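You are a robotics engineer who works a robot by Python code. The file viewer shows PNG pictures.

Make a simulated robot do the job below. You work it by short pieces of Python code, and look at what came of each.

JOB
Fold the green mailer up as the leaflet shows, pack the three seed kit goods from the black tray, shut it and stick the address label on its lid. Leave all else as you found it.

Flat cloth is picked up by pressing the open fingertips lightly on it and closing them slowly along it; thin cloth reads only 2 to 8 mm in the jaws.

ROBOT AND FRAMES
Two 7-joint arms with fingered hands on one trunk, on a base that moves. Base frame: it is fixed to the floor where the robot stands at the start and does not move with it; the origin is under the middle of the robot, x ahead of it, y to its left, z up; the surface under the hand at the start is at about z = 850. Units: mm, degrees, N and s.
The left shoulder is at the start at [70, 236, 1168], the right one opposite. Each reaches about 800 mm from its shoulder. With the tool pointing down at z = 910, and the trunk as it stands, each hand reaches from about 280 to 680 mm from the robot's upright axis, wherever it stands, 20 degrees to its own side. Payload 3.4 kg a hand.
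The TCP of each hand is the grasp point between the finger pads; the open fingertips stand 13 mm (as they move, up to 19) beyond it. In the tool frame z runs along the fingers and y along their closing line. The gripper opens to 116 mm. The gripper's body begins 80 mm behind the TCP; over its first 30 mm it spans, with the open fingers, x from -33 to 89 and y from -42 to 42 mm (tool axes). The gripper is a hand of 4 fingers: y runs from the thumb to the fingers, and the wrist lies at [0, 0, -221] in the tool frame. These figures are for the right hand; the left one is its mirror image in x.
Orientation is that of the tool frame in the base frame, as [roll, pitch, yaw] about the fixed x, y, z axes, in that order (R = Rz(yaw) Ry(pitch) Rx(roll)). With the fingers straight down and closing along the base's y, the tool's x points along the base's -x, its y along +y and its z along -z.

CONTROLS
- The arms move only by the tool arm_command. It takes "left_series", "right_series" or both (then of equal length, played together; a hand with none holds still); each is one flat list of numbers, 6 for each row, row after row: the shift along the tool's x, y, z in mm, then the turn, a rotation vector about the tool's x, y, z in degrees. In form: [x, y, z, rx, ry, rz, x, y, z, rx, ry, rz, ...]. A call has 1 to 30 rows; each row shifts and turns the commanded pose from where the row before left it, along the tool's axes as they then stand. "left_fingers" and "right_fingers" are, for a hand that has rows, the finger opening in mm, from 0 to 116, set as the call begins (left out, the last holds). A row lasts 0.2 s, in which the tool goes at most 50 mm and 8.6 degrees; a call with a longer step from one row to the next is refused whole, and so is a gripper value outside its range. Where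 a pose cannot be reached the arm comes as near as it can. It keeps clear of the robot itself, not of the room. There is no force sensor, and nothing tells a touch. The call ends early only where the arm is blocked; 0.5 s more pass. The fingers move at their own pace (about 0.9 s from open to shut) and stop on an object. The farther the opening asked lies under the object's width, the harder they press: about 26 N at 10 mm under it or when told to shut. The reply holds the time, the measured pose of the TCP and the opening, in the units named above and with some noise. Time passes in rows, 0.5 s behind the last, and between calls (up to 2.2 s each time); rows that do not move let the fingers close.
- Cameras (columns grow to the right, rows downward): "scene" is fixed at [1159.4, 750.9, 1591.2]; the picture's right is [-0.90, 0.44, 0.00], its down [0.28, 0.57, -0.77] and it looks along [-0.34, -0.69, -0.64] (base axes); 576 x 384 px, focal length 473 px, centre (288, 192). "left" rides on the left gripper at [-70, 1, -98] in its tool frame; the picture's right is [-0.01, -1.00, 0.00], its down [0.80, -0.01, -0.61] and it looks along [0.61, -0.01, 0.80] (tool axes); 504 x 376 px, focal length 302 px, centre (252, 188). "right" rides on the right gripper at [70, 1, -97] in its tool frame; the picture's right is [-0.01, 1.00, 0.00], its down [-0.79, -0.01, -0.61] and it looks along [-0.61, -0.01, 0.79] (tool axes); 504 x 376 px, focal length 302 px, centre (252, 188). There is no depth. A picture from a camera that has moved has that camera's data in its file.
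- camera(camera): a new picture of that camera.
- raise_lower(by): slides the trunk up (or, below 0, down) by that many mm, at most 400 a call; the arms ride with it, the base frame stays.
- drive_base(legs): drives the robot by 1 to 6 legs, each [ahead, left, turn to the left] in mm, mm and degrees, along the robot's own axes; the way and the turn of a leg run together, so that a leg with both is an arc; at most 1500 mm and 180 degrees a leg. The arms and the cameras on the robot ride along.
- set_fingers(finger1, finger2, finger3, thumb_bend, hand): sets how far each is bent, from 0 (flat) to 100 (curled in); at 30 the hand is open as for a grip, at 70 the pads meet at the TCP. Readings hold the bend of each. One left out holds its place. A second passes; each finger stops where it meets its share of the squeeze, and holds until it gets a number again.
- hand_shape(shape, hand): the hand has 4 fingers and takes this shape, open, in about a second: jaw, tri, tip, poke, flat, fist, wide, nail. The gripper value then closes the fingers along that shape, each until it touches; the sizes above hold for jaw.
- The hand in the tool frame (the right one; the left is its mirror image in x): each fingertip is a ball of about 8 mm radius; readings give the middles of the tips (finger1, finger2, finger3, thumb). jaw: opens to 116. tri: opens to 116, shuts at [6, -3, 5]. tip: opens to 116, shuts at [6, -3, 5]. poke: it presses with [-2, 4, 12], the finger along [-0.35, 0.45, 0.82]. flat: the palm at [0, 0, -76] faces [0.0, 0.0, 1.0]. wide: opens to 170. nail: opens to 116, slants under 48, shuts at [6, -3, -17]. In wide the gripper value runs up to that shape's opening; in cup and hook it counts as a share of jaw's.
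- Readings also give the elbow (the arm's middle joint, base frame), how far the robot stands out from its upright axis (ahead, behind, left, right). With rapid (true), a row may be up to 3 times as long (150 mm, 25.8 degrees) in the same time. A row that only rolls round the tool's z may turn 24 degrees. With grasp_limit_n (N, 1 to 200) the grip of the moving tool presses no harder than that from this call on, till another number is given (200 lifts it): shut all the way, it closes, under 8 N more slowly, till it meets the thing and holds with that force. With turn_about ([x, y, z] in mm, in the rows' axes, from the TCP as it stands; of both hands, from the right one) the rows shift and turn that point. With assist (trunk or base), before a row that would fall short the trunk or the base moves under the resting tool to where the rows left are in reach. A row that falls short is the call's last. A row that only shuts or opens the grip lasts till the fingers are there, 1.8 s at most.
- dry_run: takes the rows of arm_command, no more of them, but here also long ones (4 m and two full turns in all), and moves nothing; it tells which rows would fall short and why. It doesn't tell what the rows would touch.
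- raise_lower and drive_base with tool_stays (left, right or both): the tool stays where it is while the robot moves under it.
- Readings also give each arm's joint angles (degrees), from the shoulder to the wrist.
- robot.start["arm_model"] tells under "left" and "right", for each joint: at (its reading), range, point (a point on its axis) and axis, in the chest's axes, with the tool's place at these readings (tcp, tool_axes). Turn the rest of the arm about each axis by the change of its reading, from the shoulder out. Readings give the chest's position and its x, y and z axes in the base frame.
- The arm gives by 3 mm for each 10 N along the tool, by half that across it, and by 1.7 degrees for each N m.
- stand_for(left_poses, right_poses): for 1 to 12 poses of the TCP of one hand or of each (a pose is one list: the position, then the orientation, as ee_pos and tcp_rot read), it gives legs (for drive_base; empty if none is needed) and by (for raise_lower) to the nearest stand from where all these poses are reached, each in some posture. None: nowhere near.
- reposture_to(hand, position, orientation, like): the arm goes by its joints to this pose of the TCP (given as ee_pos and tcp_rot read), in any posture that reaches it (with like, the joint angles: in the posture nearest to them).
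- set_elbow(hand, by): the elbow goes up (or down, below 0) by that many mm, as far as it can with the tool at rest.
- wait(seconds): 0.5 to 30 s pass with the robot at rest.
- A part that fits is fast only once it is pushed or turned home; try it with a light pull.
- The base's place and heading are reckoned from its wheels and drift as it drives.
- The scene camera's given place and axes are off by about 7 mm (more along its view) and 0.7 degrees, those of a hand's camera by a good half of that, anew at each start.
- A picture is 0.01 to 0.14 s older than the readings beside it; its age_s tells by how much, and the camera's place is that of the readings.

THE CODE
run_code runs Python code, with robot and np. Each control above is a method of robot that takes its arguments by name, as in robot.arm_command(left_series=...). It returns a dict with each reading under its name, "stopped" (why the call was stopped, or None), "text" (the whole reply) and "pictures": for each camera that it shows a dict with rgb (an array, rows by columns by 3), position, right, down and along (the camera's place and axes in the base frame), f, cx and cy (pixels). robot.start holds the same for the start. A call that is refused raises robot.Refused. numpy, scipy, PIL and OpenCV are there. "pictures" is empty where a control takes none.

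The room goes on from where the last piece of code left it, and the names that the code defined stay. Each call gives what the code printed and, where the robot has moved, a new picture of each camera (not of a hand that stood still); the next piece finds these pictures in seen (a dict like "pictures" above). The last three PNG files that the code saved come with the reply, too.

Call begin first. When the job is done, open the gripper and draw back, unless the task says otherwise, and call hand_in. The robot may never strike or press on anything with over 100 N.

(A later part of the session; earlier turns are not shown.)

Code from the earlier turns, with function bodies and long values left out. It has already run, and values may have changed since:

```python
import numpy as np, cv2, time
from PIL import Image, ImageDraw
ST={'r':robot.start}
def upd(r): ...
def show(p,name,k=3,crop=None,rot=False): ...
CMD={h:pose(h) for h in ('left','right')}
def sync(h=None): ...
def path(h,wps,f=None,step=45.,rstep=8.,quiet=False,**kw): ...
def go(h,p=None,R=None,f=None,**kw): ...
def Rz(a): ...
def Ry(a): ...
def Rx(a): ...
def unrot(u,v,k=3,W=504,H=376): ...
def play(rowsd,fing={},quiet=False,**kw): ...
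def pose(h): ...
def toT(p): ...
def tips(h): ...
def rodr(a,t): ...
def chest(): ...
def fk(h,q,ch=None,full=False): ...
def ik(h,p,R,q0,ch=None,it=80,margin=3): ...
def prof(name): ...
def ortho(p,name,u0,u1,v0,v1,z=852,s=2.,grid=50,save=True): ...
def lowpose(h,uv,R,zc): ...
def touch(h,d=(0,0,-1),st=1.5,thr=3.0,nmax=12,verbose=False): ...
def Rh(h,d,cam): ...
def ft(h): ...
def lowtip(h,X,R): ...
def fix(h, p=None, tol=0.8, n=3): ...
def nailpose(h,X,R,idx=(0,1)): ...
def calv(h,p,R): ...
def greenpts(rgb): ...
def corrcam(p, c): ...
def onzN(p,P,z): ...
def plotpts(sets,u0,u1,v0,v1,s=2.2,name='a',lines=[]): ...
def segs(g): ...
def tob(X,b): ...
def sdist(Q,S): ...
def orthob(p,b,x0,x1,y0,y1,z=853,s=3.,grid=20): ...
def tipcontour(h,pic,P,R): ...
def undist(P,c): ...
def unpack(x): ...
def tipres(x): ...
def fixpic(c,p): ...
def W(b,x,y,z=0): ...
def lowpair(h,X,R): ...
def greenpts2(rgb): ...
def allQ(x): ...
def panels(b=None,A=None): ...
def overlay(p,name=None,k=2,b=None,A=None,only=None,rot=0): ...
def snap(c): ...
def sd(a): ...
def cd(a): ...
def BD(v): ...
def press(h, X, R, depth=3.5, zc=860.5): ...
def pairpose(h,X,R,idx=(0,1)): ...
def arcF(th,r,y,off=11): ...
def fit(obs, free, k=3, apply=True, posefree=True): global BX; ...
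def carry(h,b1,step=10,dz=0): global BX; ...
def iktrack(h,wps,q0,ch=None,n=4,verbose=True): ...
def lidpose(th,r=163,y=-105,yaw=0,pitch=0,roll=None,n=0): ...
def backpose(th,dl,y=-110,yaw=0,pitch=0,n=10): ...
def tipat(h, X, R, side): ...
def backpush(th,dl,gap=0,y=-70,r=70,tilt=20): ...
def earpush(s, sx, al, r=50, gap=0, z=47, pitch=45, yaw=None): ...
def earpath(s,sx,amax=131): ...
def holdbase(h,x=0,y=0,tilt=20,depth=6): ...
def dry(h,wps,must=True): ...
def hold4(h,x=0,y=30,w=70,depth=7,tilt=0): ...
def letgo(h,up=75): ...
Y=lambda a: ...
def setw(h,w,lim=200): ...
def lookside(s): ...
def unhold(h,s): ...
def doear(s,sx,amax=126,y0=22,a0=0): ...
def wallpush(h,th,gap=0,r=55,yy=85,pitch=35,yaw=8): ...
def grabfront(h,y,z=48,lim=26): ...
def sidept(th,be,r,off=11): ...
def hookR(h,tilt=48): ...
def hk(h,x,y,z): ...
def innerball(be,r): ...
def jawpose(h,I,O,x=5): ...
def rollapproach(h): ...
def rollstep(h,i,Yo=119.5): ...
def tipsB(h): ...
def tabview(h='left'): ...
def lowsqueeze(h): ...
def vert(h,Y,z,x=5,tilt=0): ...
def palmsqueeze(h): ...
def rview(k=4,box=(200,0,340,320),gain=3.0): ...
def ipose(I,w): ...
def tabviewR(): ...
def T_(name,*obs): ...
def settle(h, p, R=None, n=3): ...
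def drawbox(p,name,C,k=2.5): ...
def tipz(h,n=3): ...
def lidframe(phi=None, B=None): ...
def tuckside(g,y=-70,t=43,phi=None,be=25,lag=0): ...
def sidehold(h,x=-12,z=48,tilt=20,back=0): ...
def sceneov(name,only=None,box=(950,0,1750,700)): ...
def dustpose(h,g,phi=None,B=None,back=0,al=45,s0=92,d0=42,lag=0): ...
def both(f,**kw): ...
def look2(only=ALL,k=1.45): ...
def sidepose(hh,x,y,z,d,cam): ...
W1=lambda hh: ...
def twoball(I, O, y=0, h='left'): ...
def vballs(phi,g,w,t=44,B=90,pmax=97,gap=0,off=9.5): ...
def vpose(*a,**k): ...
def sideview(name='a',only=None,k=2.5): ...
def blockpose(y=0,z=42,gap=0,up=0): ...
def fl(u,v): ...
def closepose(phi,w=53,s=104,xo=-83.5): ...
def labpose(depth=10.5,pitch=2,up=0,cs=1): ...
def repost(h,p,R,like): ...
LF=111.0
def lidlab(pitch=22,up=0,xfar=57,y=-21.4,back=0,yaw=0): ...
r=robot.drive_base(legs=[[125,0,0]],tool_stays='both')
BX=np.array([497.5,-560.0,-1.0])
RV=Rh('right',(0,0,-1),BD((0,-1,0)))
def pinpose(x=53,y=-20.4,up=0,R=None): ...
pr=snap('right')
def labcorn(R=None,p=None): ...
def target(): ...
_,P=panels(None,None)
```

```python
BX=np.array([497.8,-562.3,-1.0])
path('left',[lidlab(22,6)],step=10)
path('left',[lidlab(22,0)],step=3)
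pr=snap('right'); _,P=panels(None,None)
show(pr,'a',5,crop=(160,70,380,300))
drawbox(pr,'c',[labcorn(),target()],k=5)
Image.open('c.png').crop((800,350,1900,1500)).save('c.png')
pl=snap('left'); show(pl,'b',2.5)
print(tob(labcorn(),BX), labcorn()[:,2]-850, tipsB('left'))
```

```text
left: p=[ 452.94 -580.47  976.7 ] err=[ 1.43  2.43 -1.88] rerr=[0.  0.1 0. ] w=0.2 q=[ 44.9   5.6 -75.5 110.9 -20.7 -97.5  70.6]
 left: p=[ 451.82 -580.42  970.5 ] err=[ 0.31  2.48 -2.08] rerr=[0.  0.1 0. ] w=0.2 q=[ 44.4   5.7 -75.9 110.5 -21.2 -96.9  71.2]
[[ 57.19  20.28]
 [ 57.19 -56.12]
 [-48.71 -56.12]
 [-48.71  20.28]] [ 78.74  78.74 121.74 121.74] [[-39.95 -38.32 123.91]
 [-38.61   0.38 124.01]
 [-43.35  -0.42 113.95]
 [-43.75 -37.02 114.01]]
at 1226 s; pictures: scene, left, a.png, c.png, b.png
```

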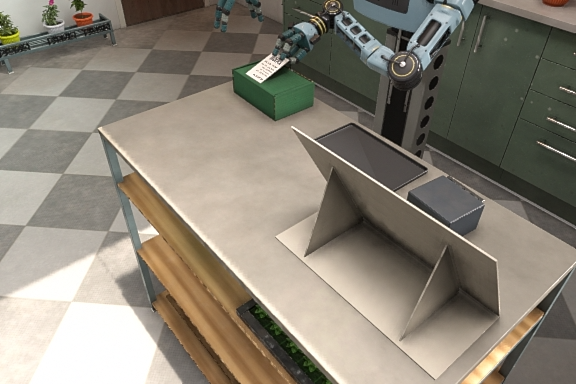

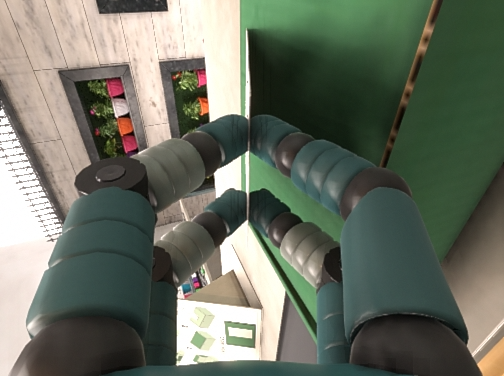

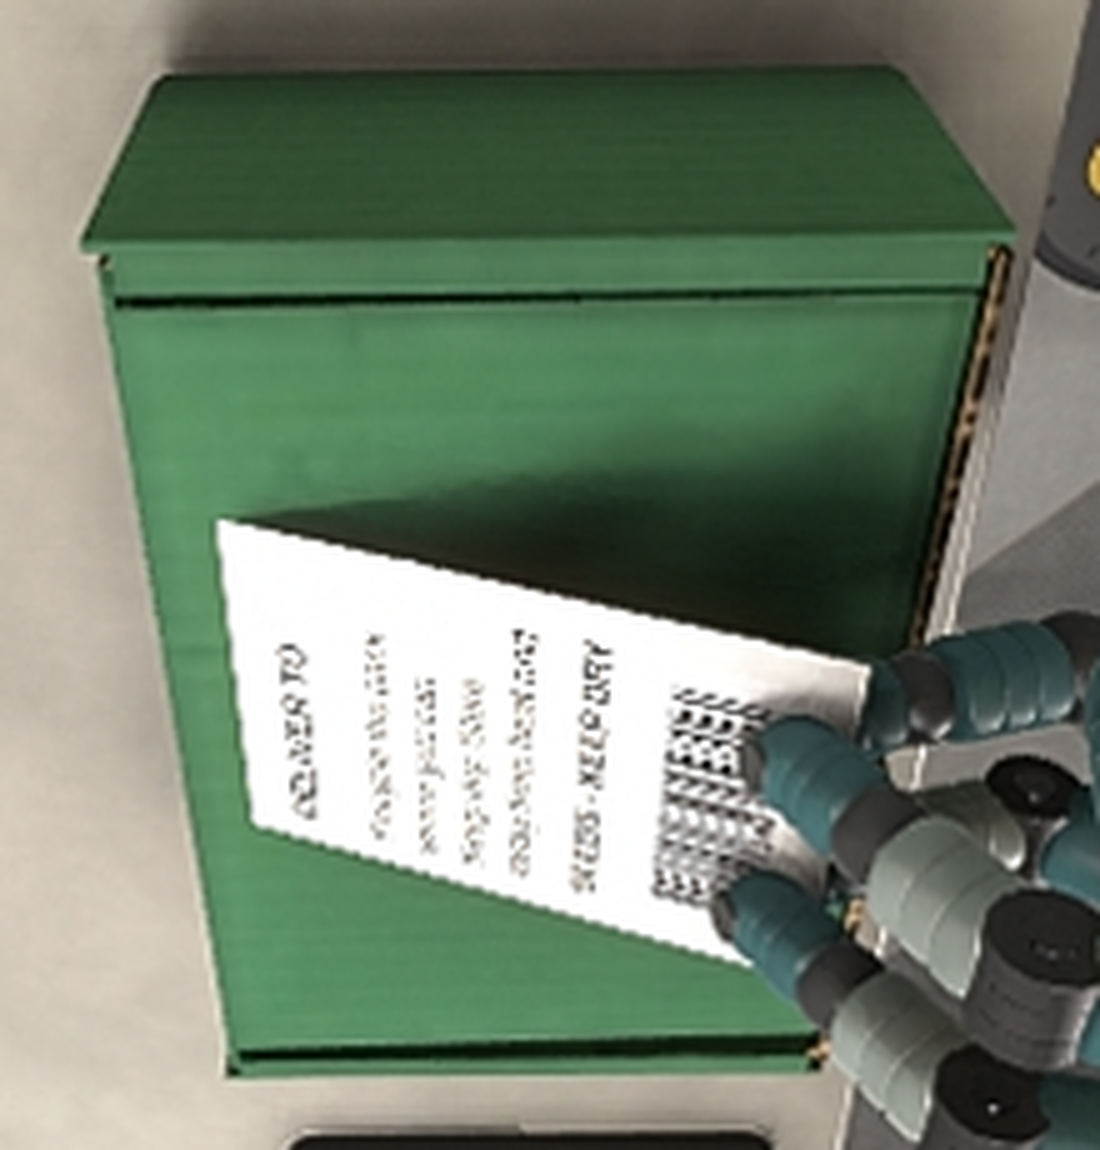

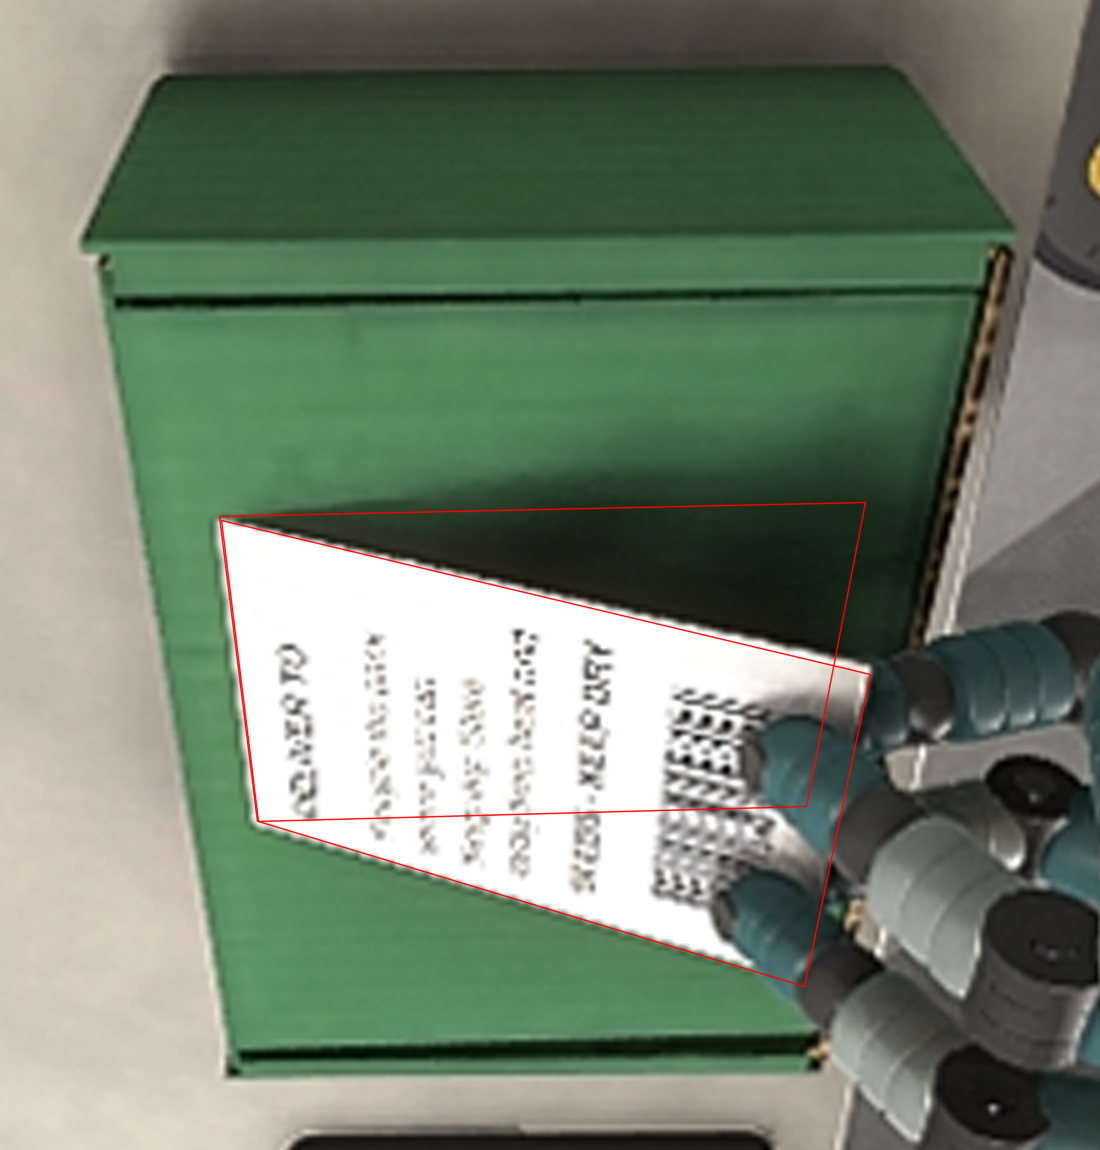

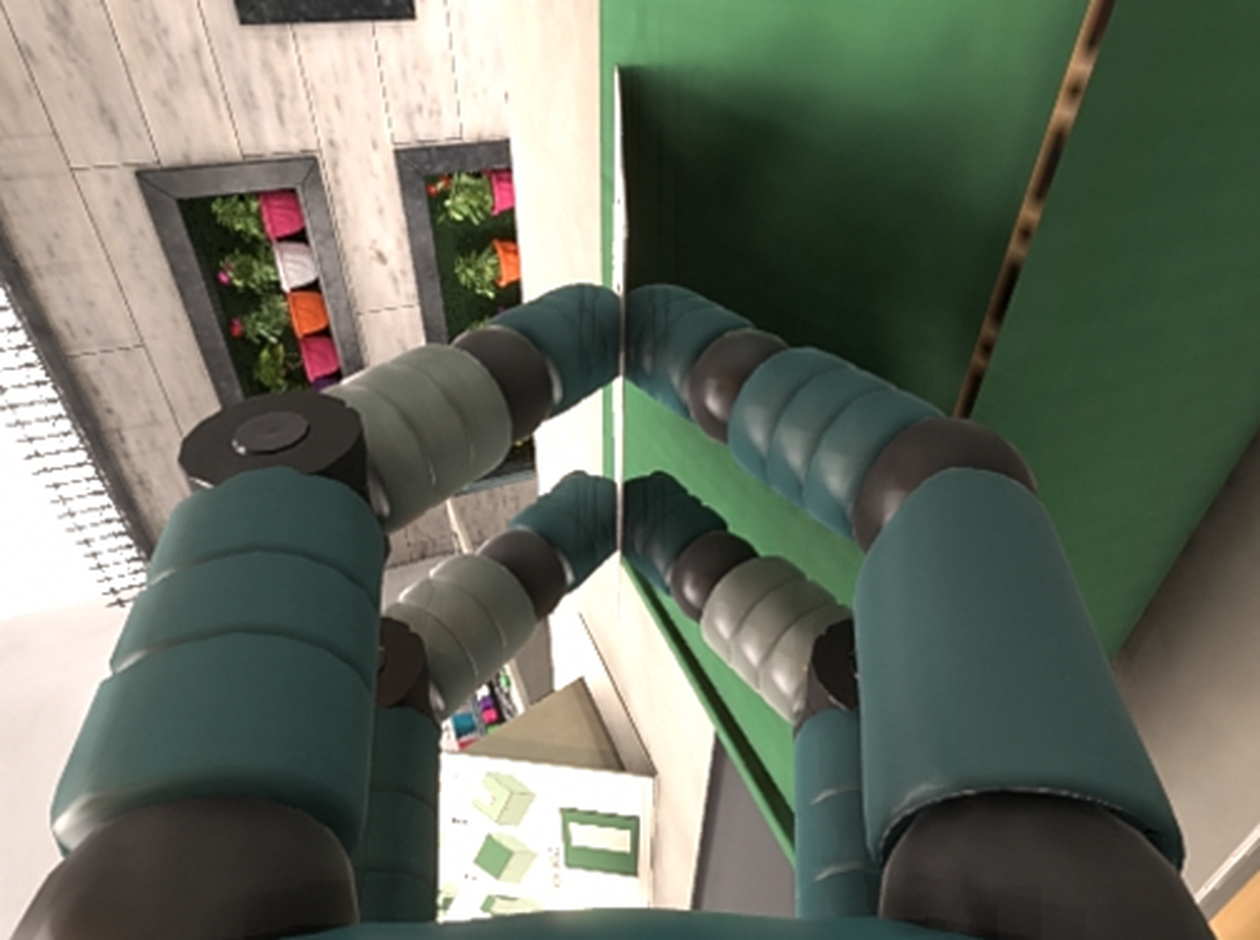

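```python
go('right',f=0,grasp_limit_n=5,quiet=True)
upd(robot.wait(seconds=1.0))
path('right',[pinpose(56,-60,90),pinpose(54,-20.4,50),pinpose(54,-20.4,15)],step=25)
print(tipsB('right'))
pr=snap('right'); show(pr,'a',2.5)
pl=snap('left'); show(pl,'b',2.5)
ps=snap('scene'); show(ps,'c',6,crop=(200,0,360,130))
```

```text
right: p=[ 552.44 -582.33  960.7 ] err=[1.   1.31 1.7 ] rerr=[0.2 0.2 0. ] w=0.1 q=[ 104.1    5.9 -115.1   50.7  -63.9   81.4   41.2]
[[ 47.37 -38.06 106.66]
 [ 49.36  -0.06 105.79]
 [ 61.06   0.35 105.45]
 [ 58.47 -37.06 107.02]]
at 1235 s; pictures: scene, right, a.png, b.png, c.png
```

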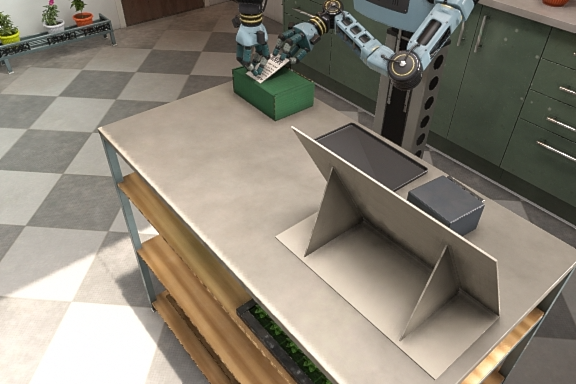

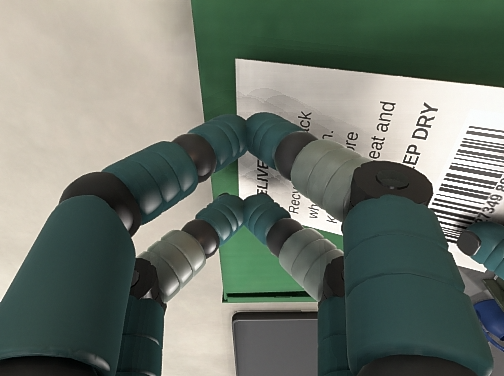

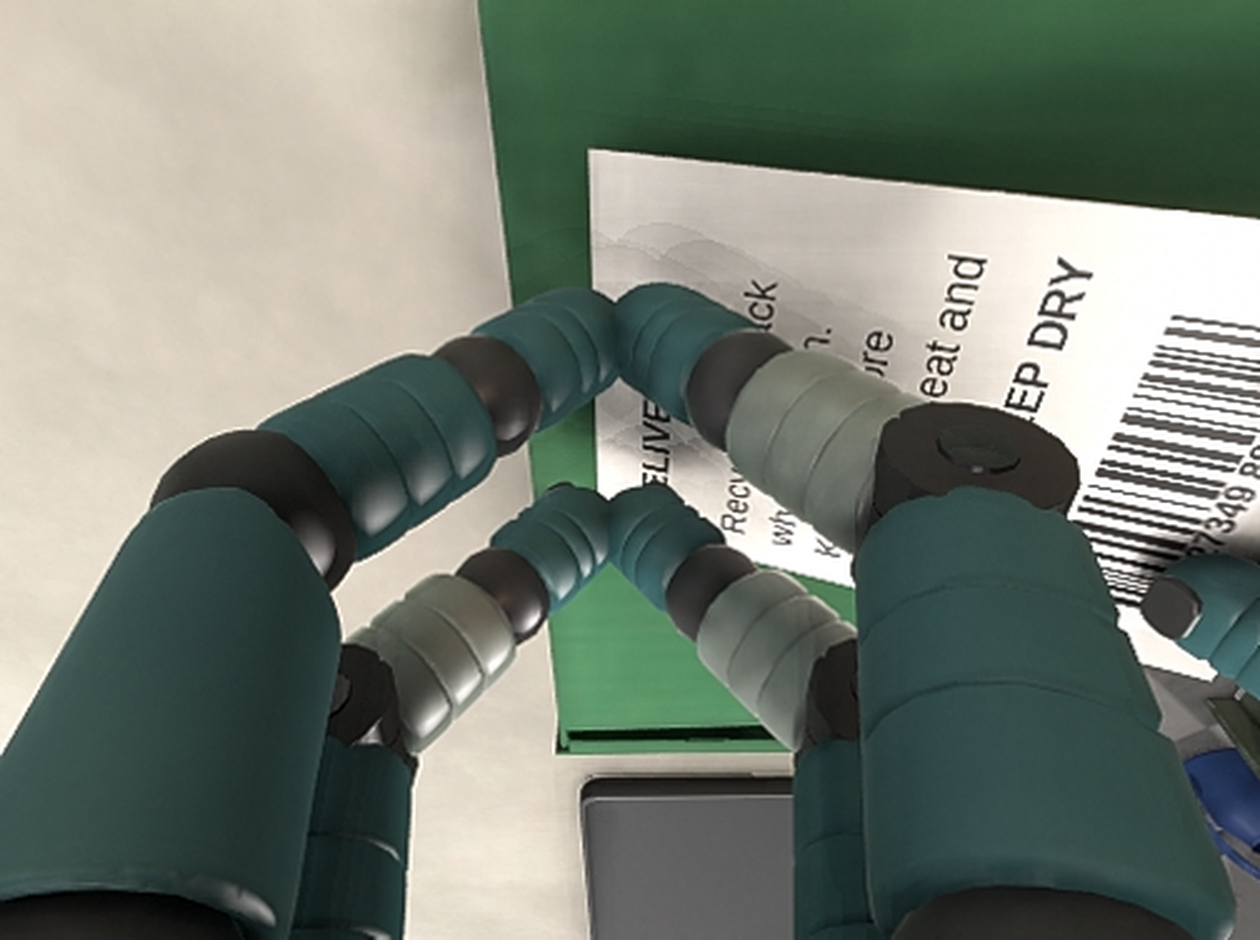

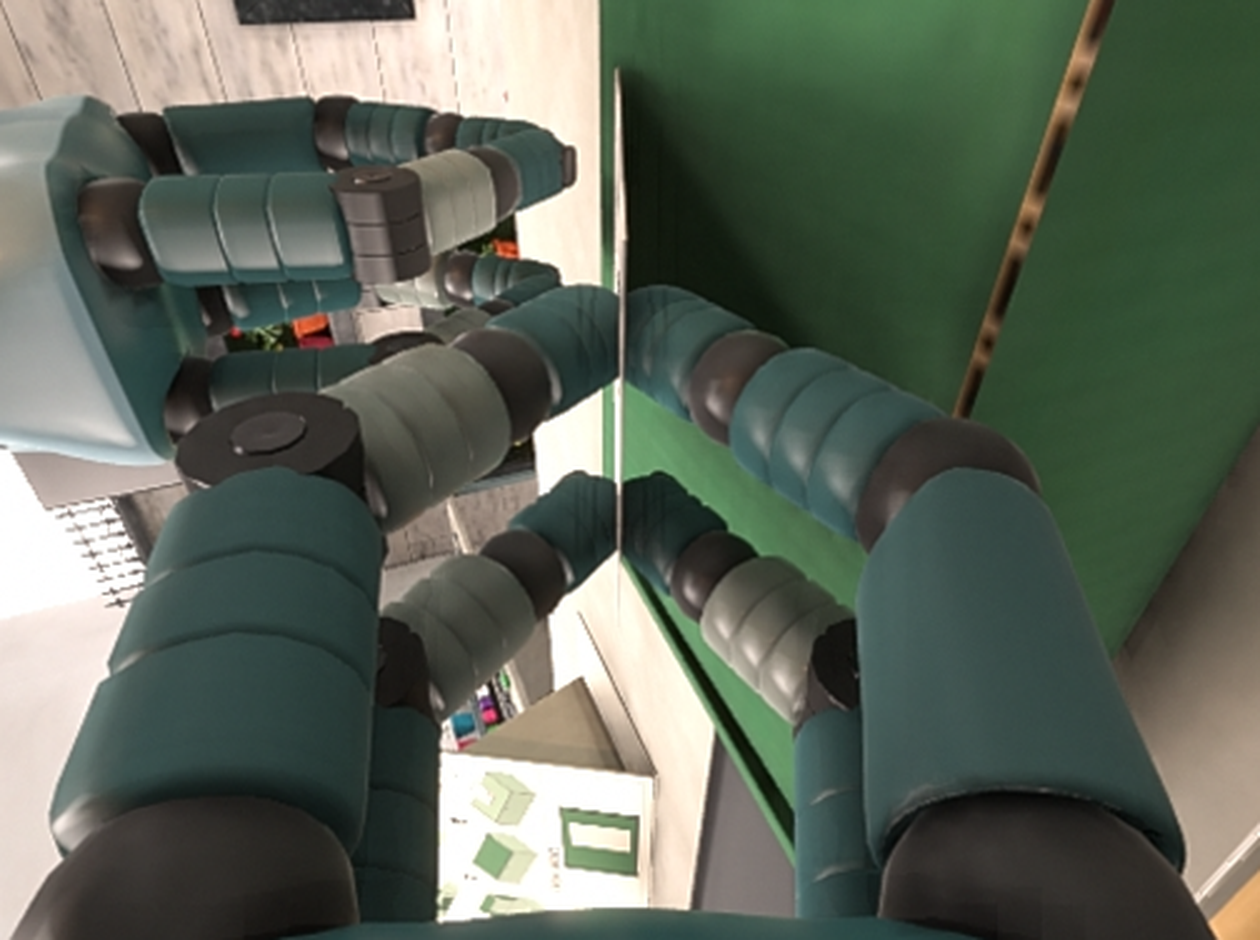

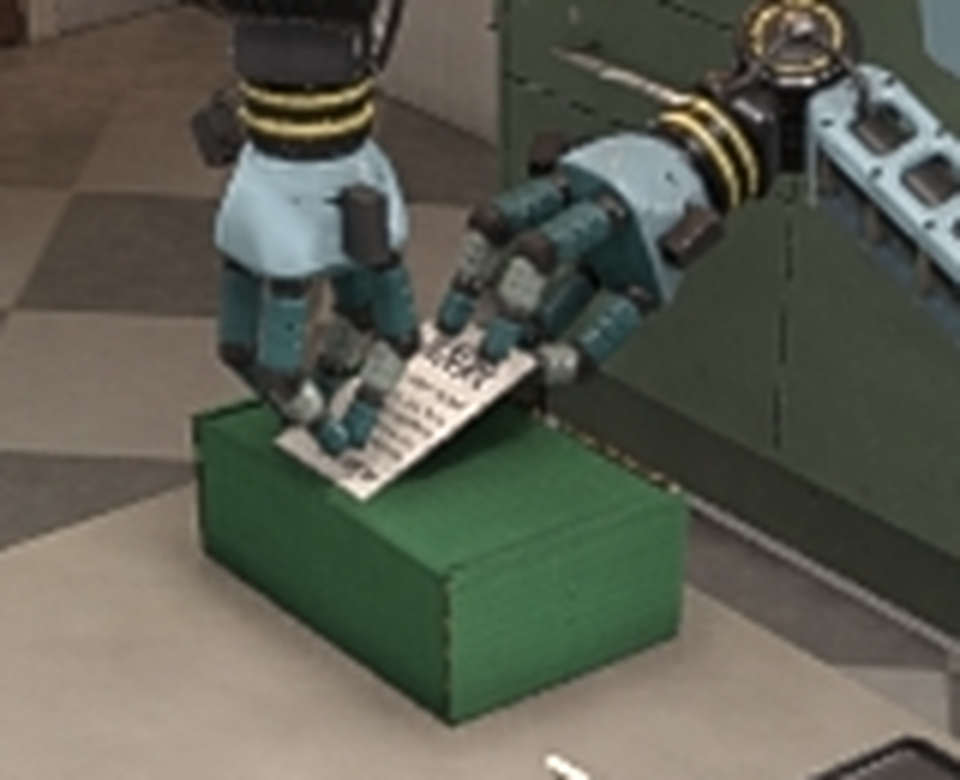

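```python
path('right',[pinpose(54,-20.4,3)],step=4)
print(tipsB('right'))
pr=snap('right'); show(pr,'a',2.5)
pl=snap('left'); show(pl,'b',6,crop=(180,0,340,160))
```

```text
right: p=[ 552.86 -584.07  949.9 ] err=[ 1.42 -0.43  2.9 ] rerr=[0.2 0.1 0.1] w=0.1 q=[ 103.1    6.2 -115.4   51.3  -64.4   80.2   41.4]
[[ 47.86 -39.8   95.85]
 [ 49.79  -1.8   94.98]
 [ 61.49  -1.37  94.66]
 [ 58.96 -38.78  96.23]]
at 1236 s; pictures: scene, right, a.png, b.png
```

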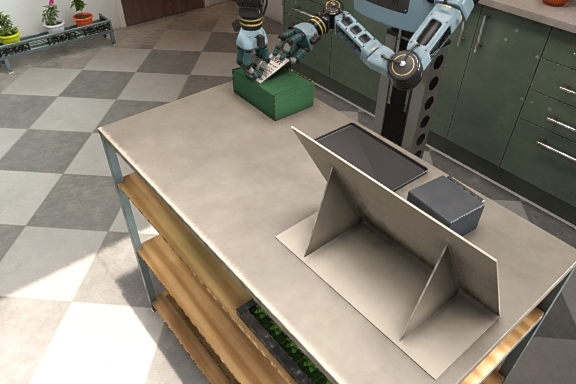

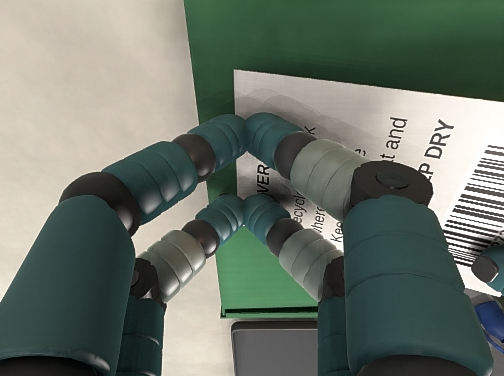

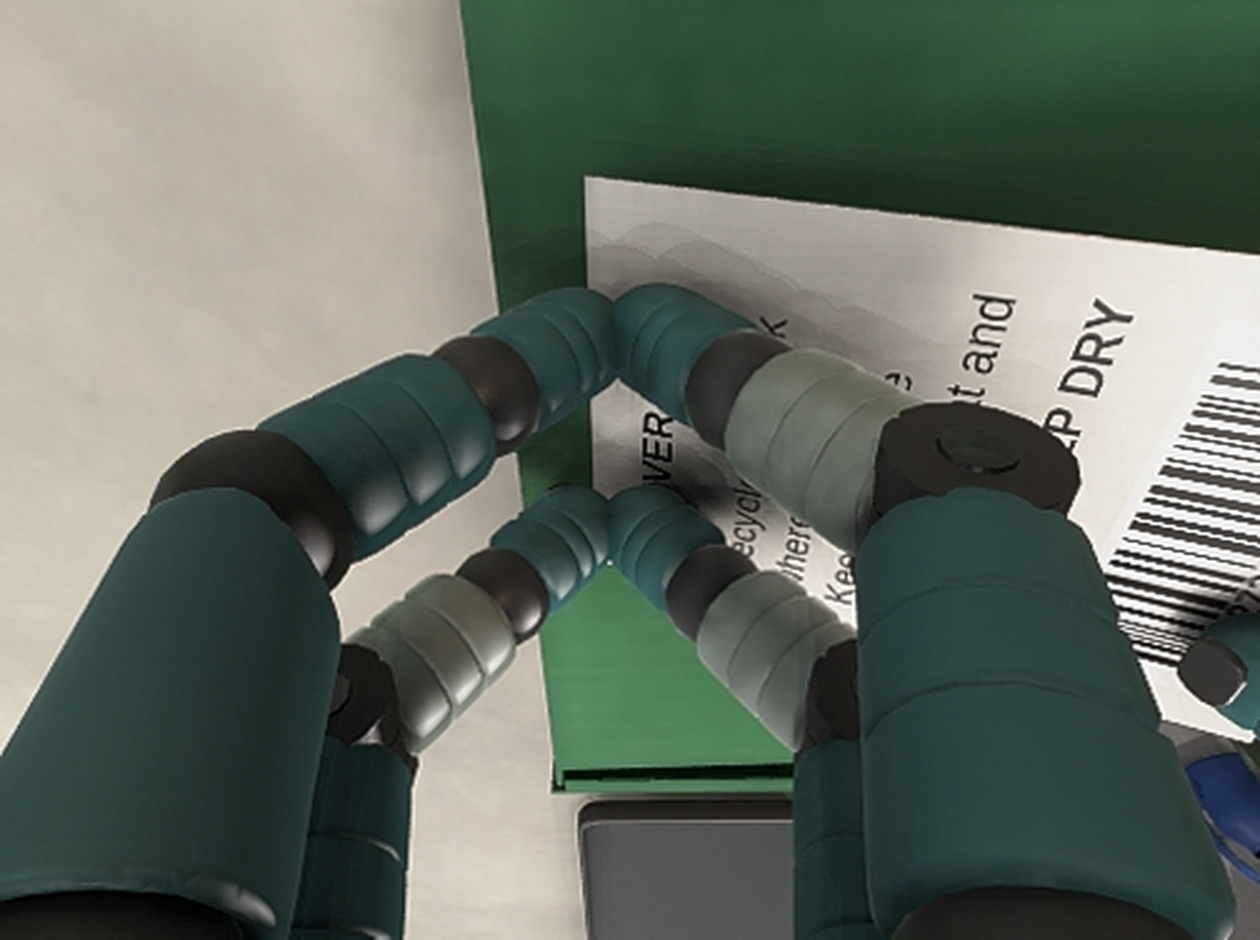

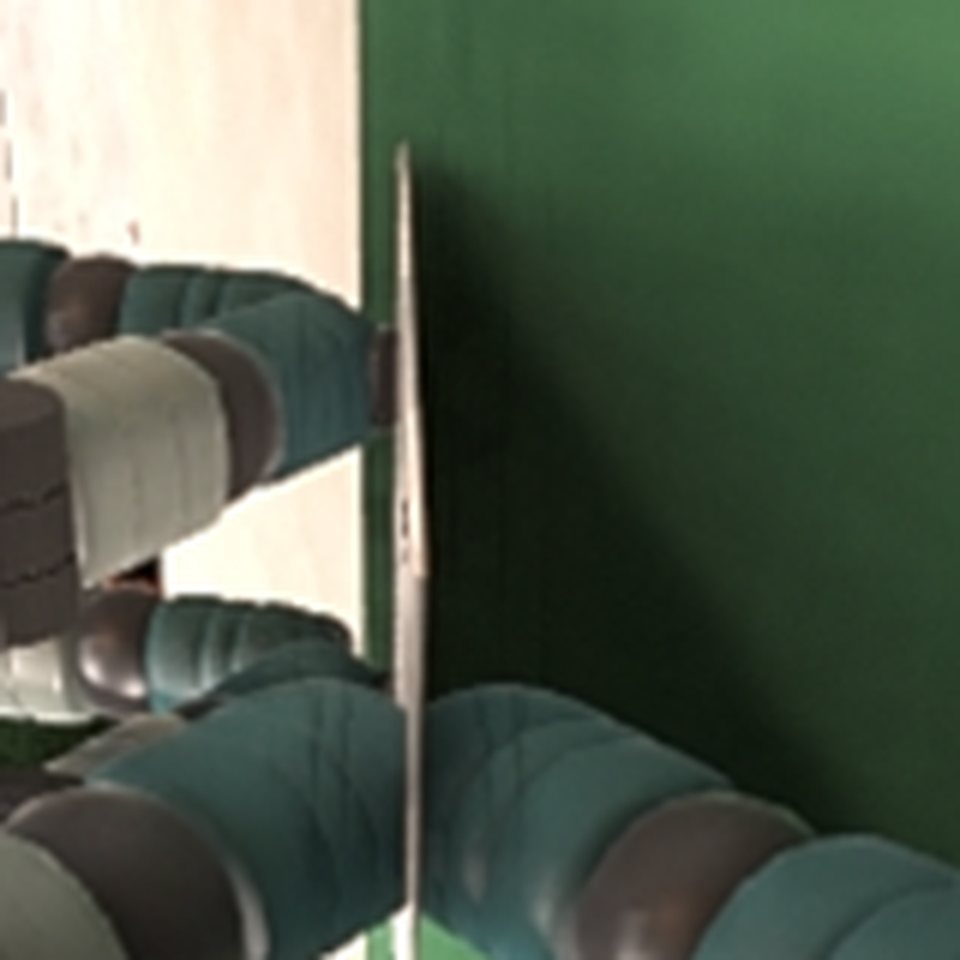

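```python
path('right',[pinpose(54,-20.4,1.5)],step=2)
p0,R0=CMD['left']
path('left',[(p0+np.array([0,0,2.]),R0)]*3,f=12,grasp_limit_n=14)
print(ST['r']['left_gripper_width'])
pl=snap('left'); show(pl,'b',2.5)
pr=snap('right'); show(pr,'a',2.5)
```

```text
right: p=[ 552.93 -583.77  949.5 ] err=[ 1.49 -0.14  4.  ] rerr=[ 0.1 -0.   0.1] w=0.1 q=[ 103.     6.  -115.5   51.   -64.4   80.2   41.4]
 left: p=[ 452.63 -579.58  972.1 ] err=[ 1.12  3.32 -2.48] rerr=[-0.1  0.1 -0. ] w=14.5 q=[ 45.3   6.  -76.4 110.6 -20.4 -97.3  71.8]
14.5
at 1237 s; pictures: scene, left, b.png, a.png
```

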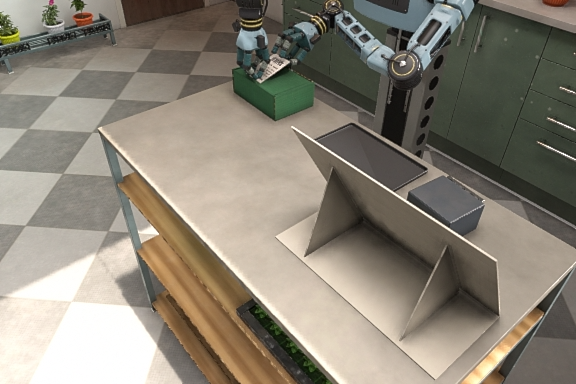

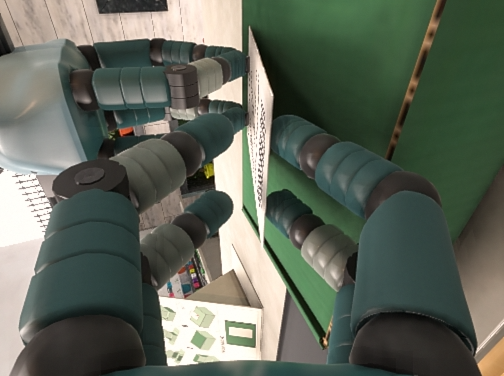

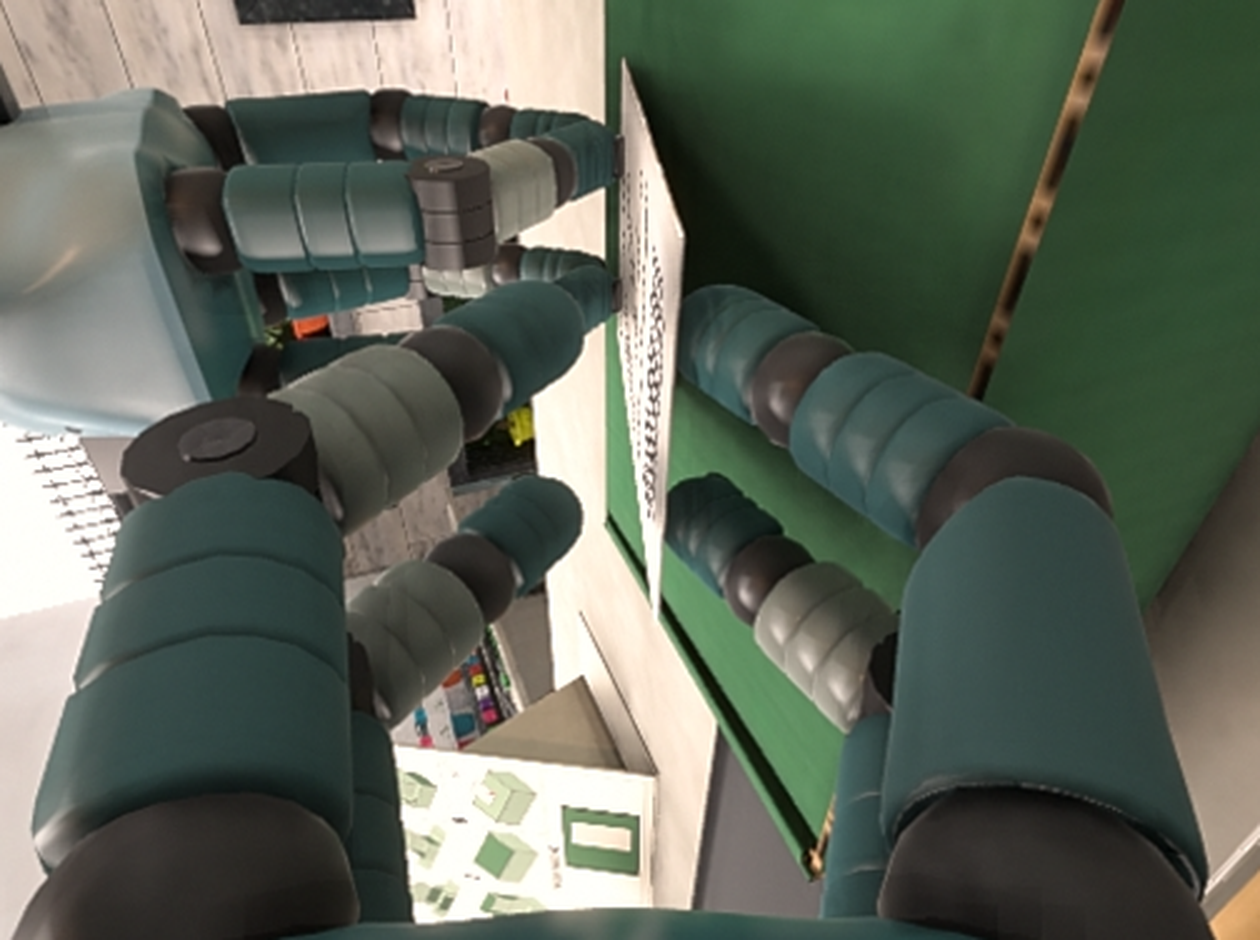

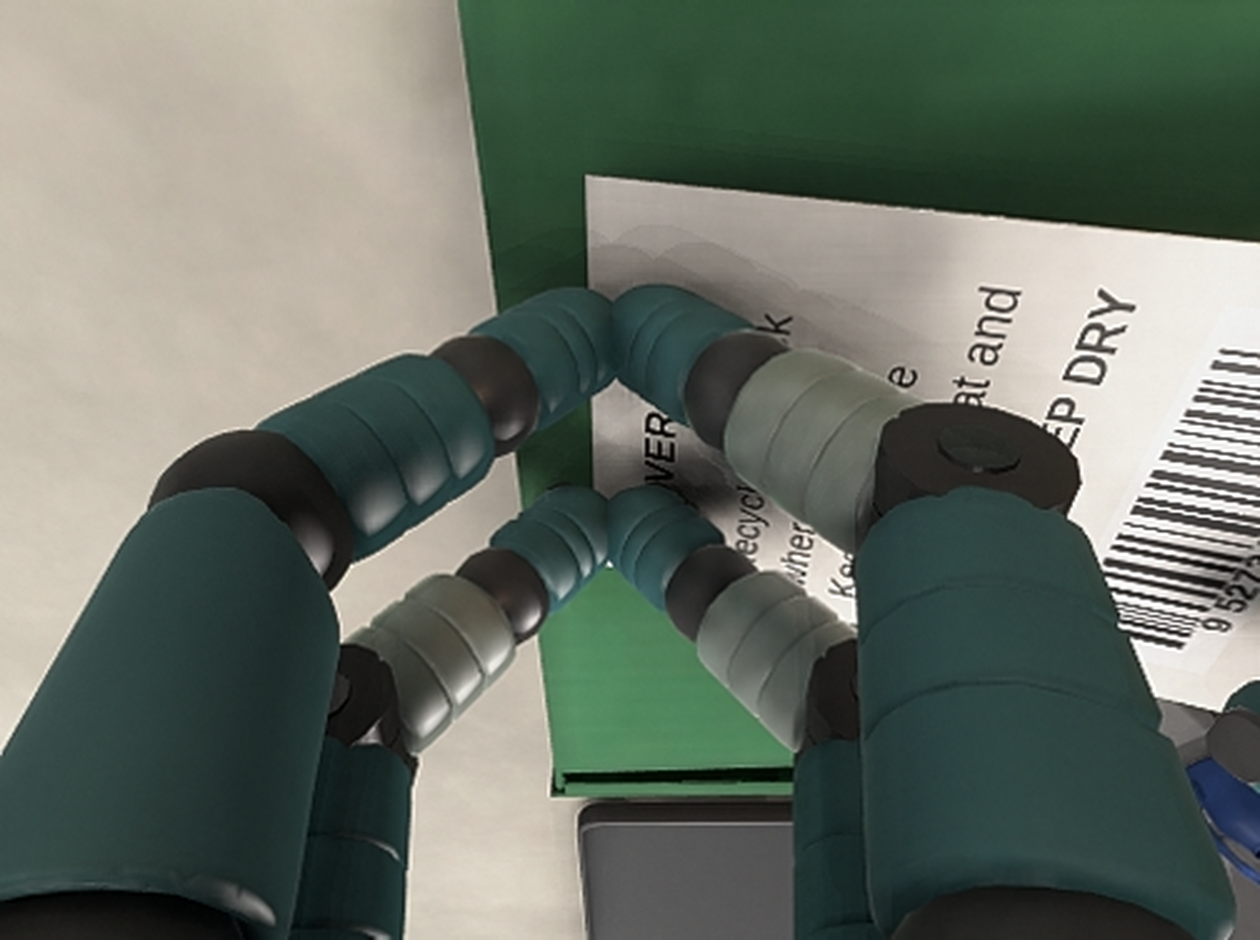

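```python
p0,R0=CMD['left']
w=[(p0+BD((-32,0,6)),R0)]
dry('left',w)
path('left',w,step=3)
path('right',[pinpose(54,-20.4,-0.5)],step=2)
pl=snap('left'); show(pl,'b',2.5)
pr=snap('right'); show(pr,'a',2.5)
ps=snap('scene'); show(ps,'c',6,crop=(200,0,360,130))
```

```text
left: p=[ 422.6  -582.14  978.9 ] err=[ 3.08  0.2  -1.68] rerr=[-0.1  0.1 -0. ] w=12.6 q=[  43.9    5.   -78.3  115.3  -22.8 -102.7   71. ]
 right: p=[ 551.77 -583.    945.  ] err=[0.34 0.64 1.5 ] rerr=[ 0.2 -0.   0.2] w=0.1 q=[ 102.8    6.2 -115.6   51.5  -64.6   79.7   41.7]
at 1240 s; pictures: scene, right, left, b.png, a.png, c.png
```

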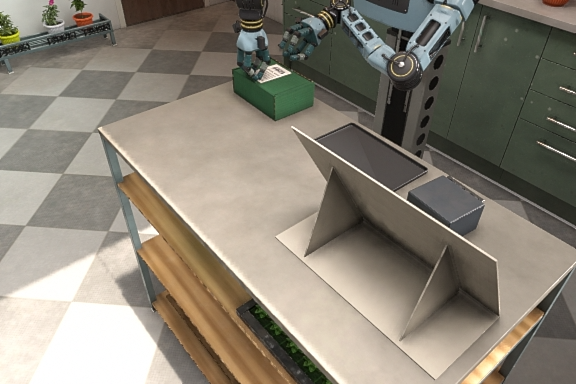

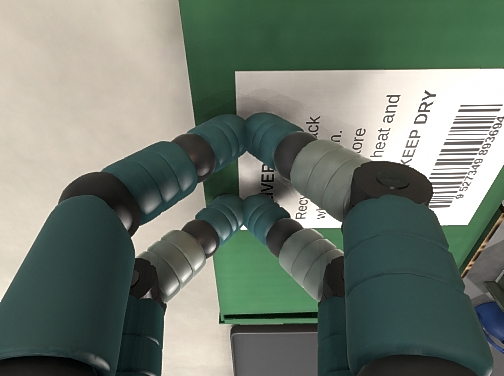

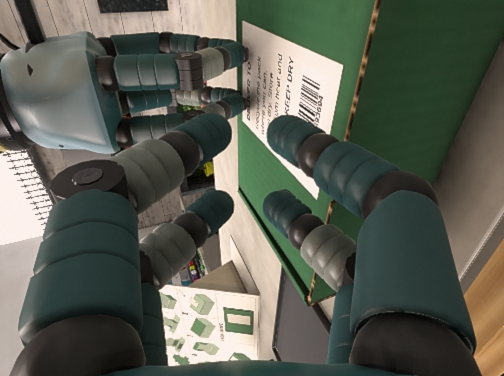

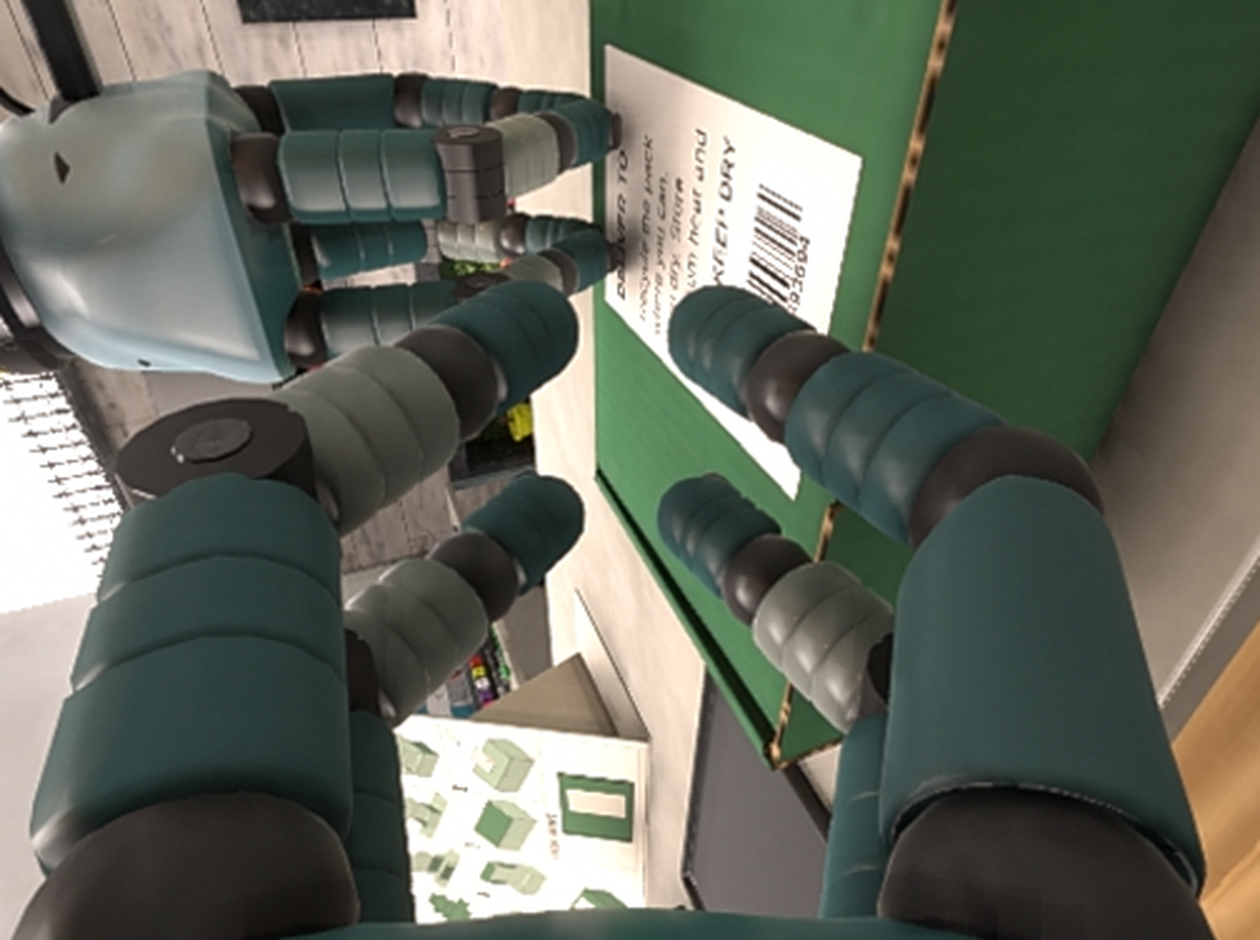

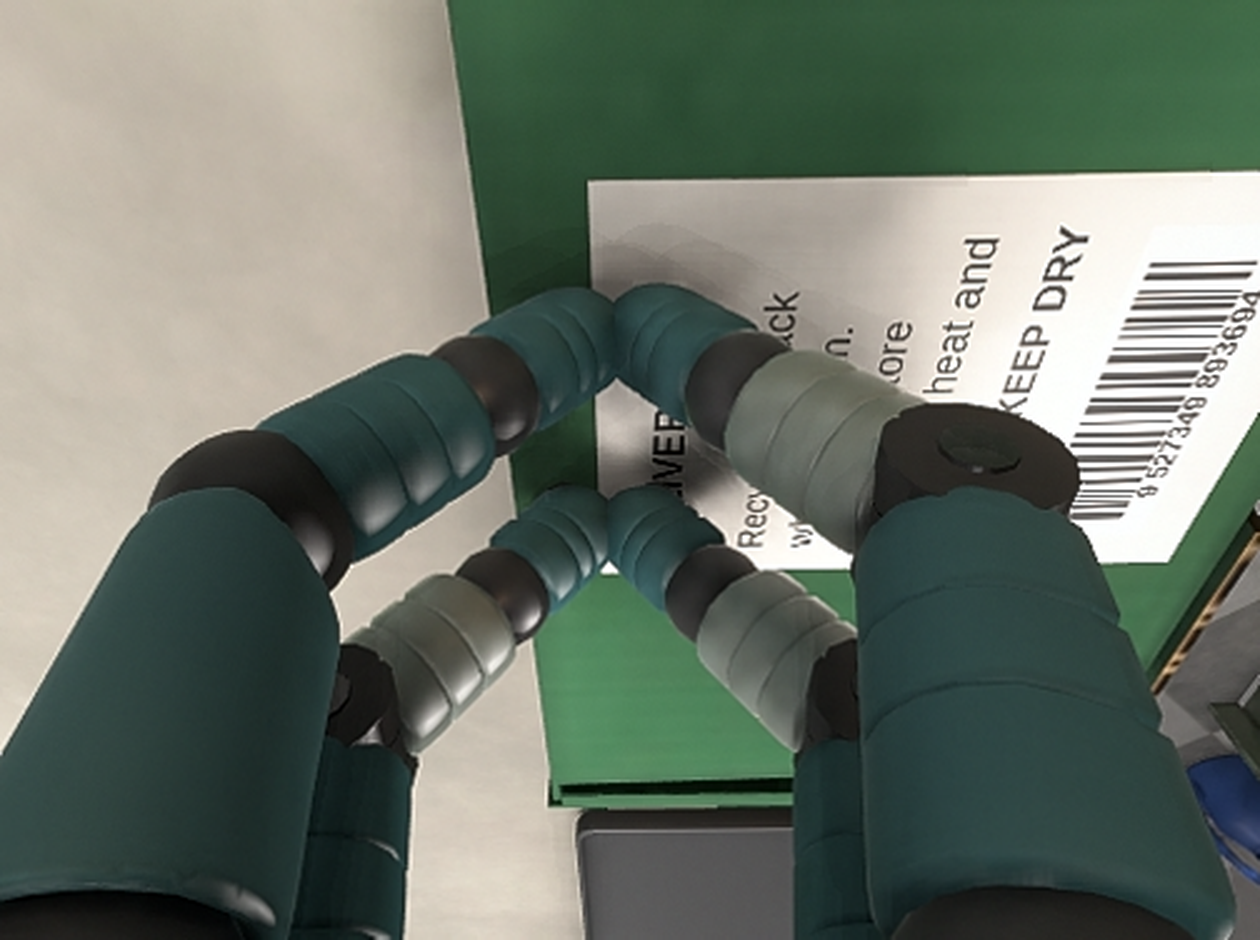

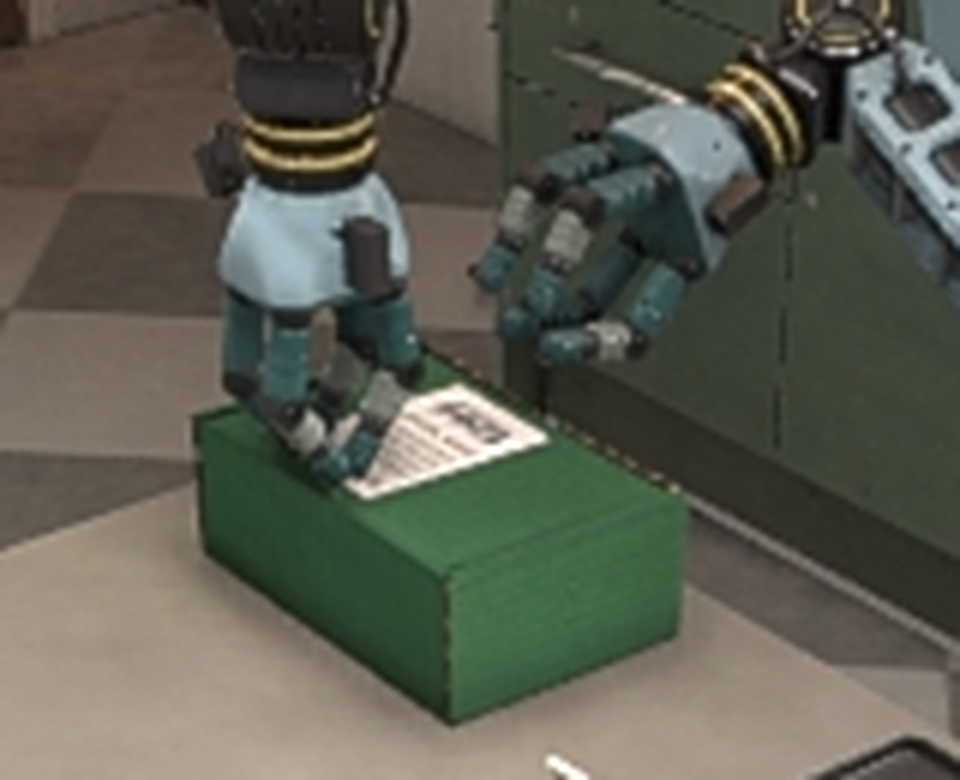

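```python
p0,R0=CMD['left']
w=[(p0+BD((0,40,50)),R0),(p0+BD((10,260,80)),R0)]
dry('left',w)
path('left',w,step=35)
path('right',[pinpose(54,-20.4,15)],step=5)
Rlook=Rh('right',BD((0,-sd(25),-cd(25))),BD((0,-1,0)))
w=[pinpose(40,-40,60),pinpose(0,-60,110,Rlook)]
print(dry('right',w,must=False))
```

```text
left hand would fall short: row 2 (row 2: joint 4 at its end (1 is at the shoulder); short by 101.0 mm and 0.0 degrees; the last pose is in reach with the trunk moved by 100.0 mm; with assist the robot looks for a place from which the rows are in reach)
Traceback (most recent call last):
  File "code201", line 4, in <module>
    dry('left',w)
    ~~~^^^^^^^^^^
  File "code68", line 8, in dry
    if must: raise RuntimeError('dry run failed')
             ^^^^^^^^^^^^^^^^^^^^^^^^^^^^^^^^^^^^
RuntimeError: dry run failed
at 1240 s; pictures: scene
```

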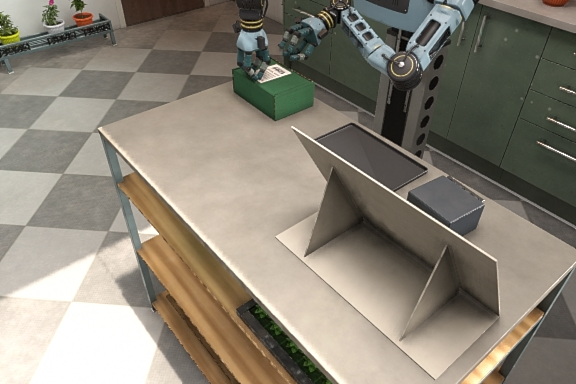

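```python
p0,R0=CMD['left']
w=[(p0+BD((0,60,30)),R0),(p0+BD((55,170,45)),R0),(p0+BD((110,270,55)),R0)]
dry('left',w)
path('left',w,step=30)
path('right',[pinpose(54,-20.4,15)],step=5)
Rlook=Rh('right',BD((0,-sd(20),-cd(20))),BD((0,-1,0)))
for w in ([pinpose(40,-40,60),pinpose(0,-70,100,Rlook)],[pinpose(40,-40,60),pinpose(0,-100,110)]):
    if dry('right',w,must=False):
        path('right',w,step=30,f=100); break
upd(robot.wait(seconds=0.7))
pr=snap('right'); show(pr,'a',2.5)
drawbox(pr,'c',[target(),panels(None,None)[1]['lid']],k=2.5)
```

```text
left: p=[ 536.21 -313.21 1034.5 ] err=[ 1.99  1.08 -1.08] rerr=[-0.1  0.2 -0.1] w=12.6 q=[ 41.   55.6 -45.5 128.4  12.7 -68.4  61.2]
 right: p=[ 550.16 -582.42  960.8 ] err=[-1.28  1.22  1.8 ] rerr=[ 0.1 -0.   0.2] w=0.1 q=[ 104.2    6.5 -114.9   51.7  -64.2   81.2   41.6]
 right: p=[ 496.07 -628.2  1044.4 ] err=[-0.53  2.38  0.7 ] rerr=[ 0.1 -0.   0.2] w=98.3 q=[ 118.6    8.  -118.3   66.7  -67.1   97.2   50.5]
at 1247 s; pictures: scene, right, left, a.png, c.png
```

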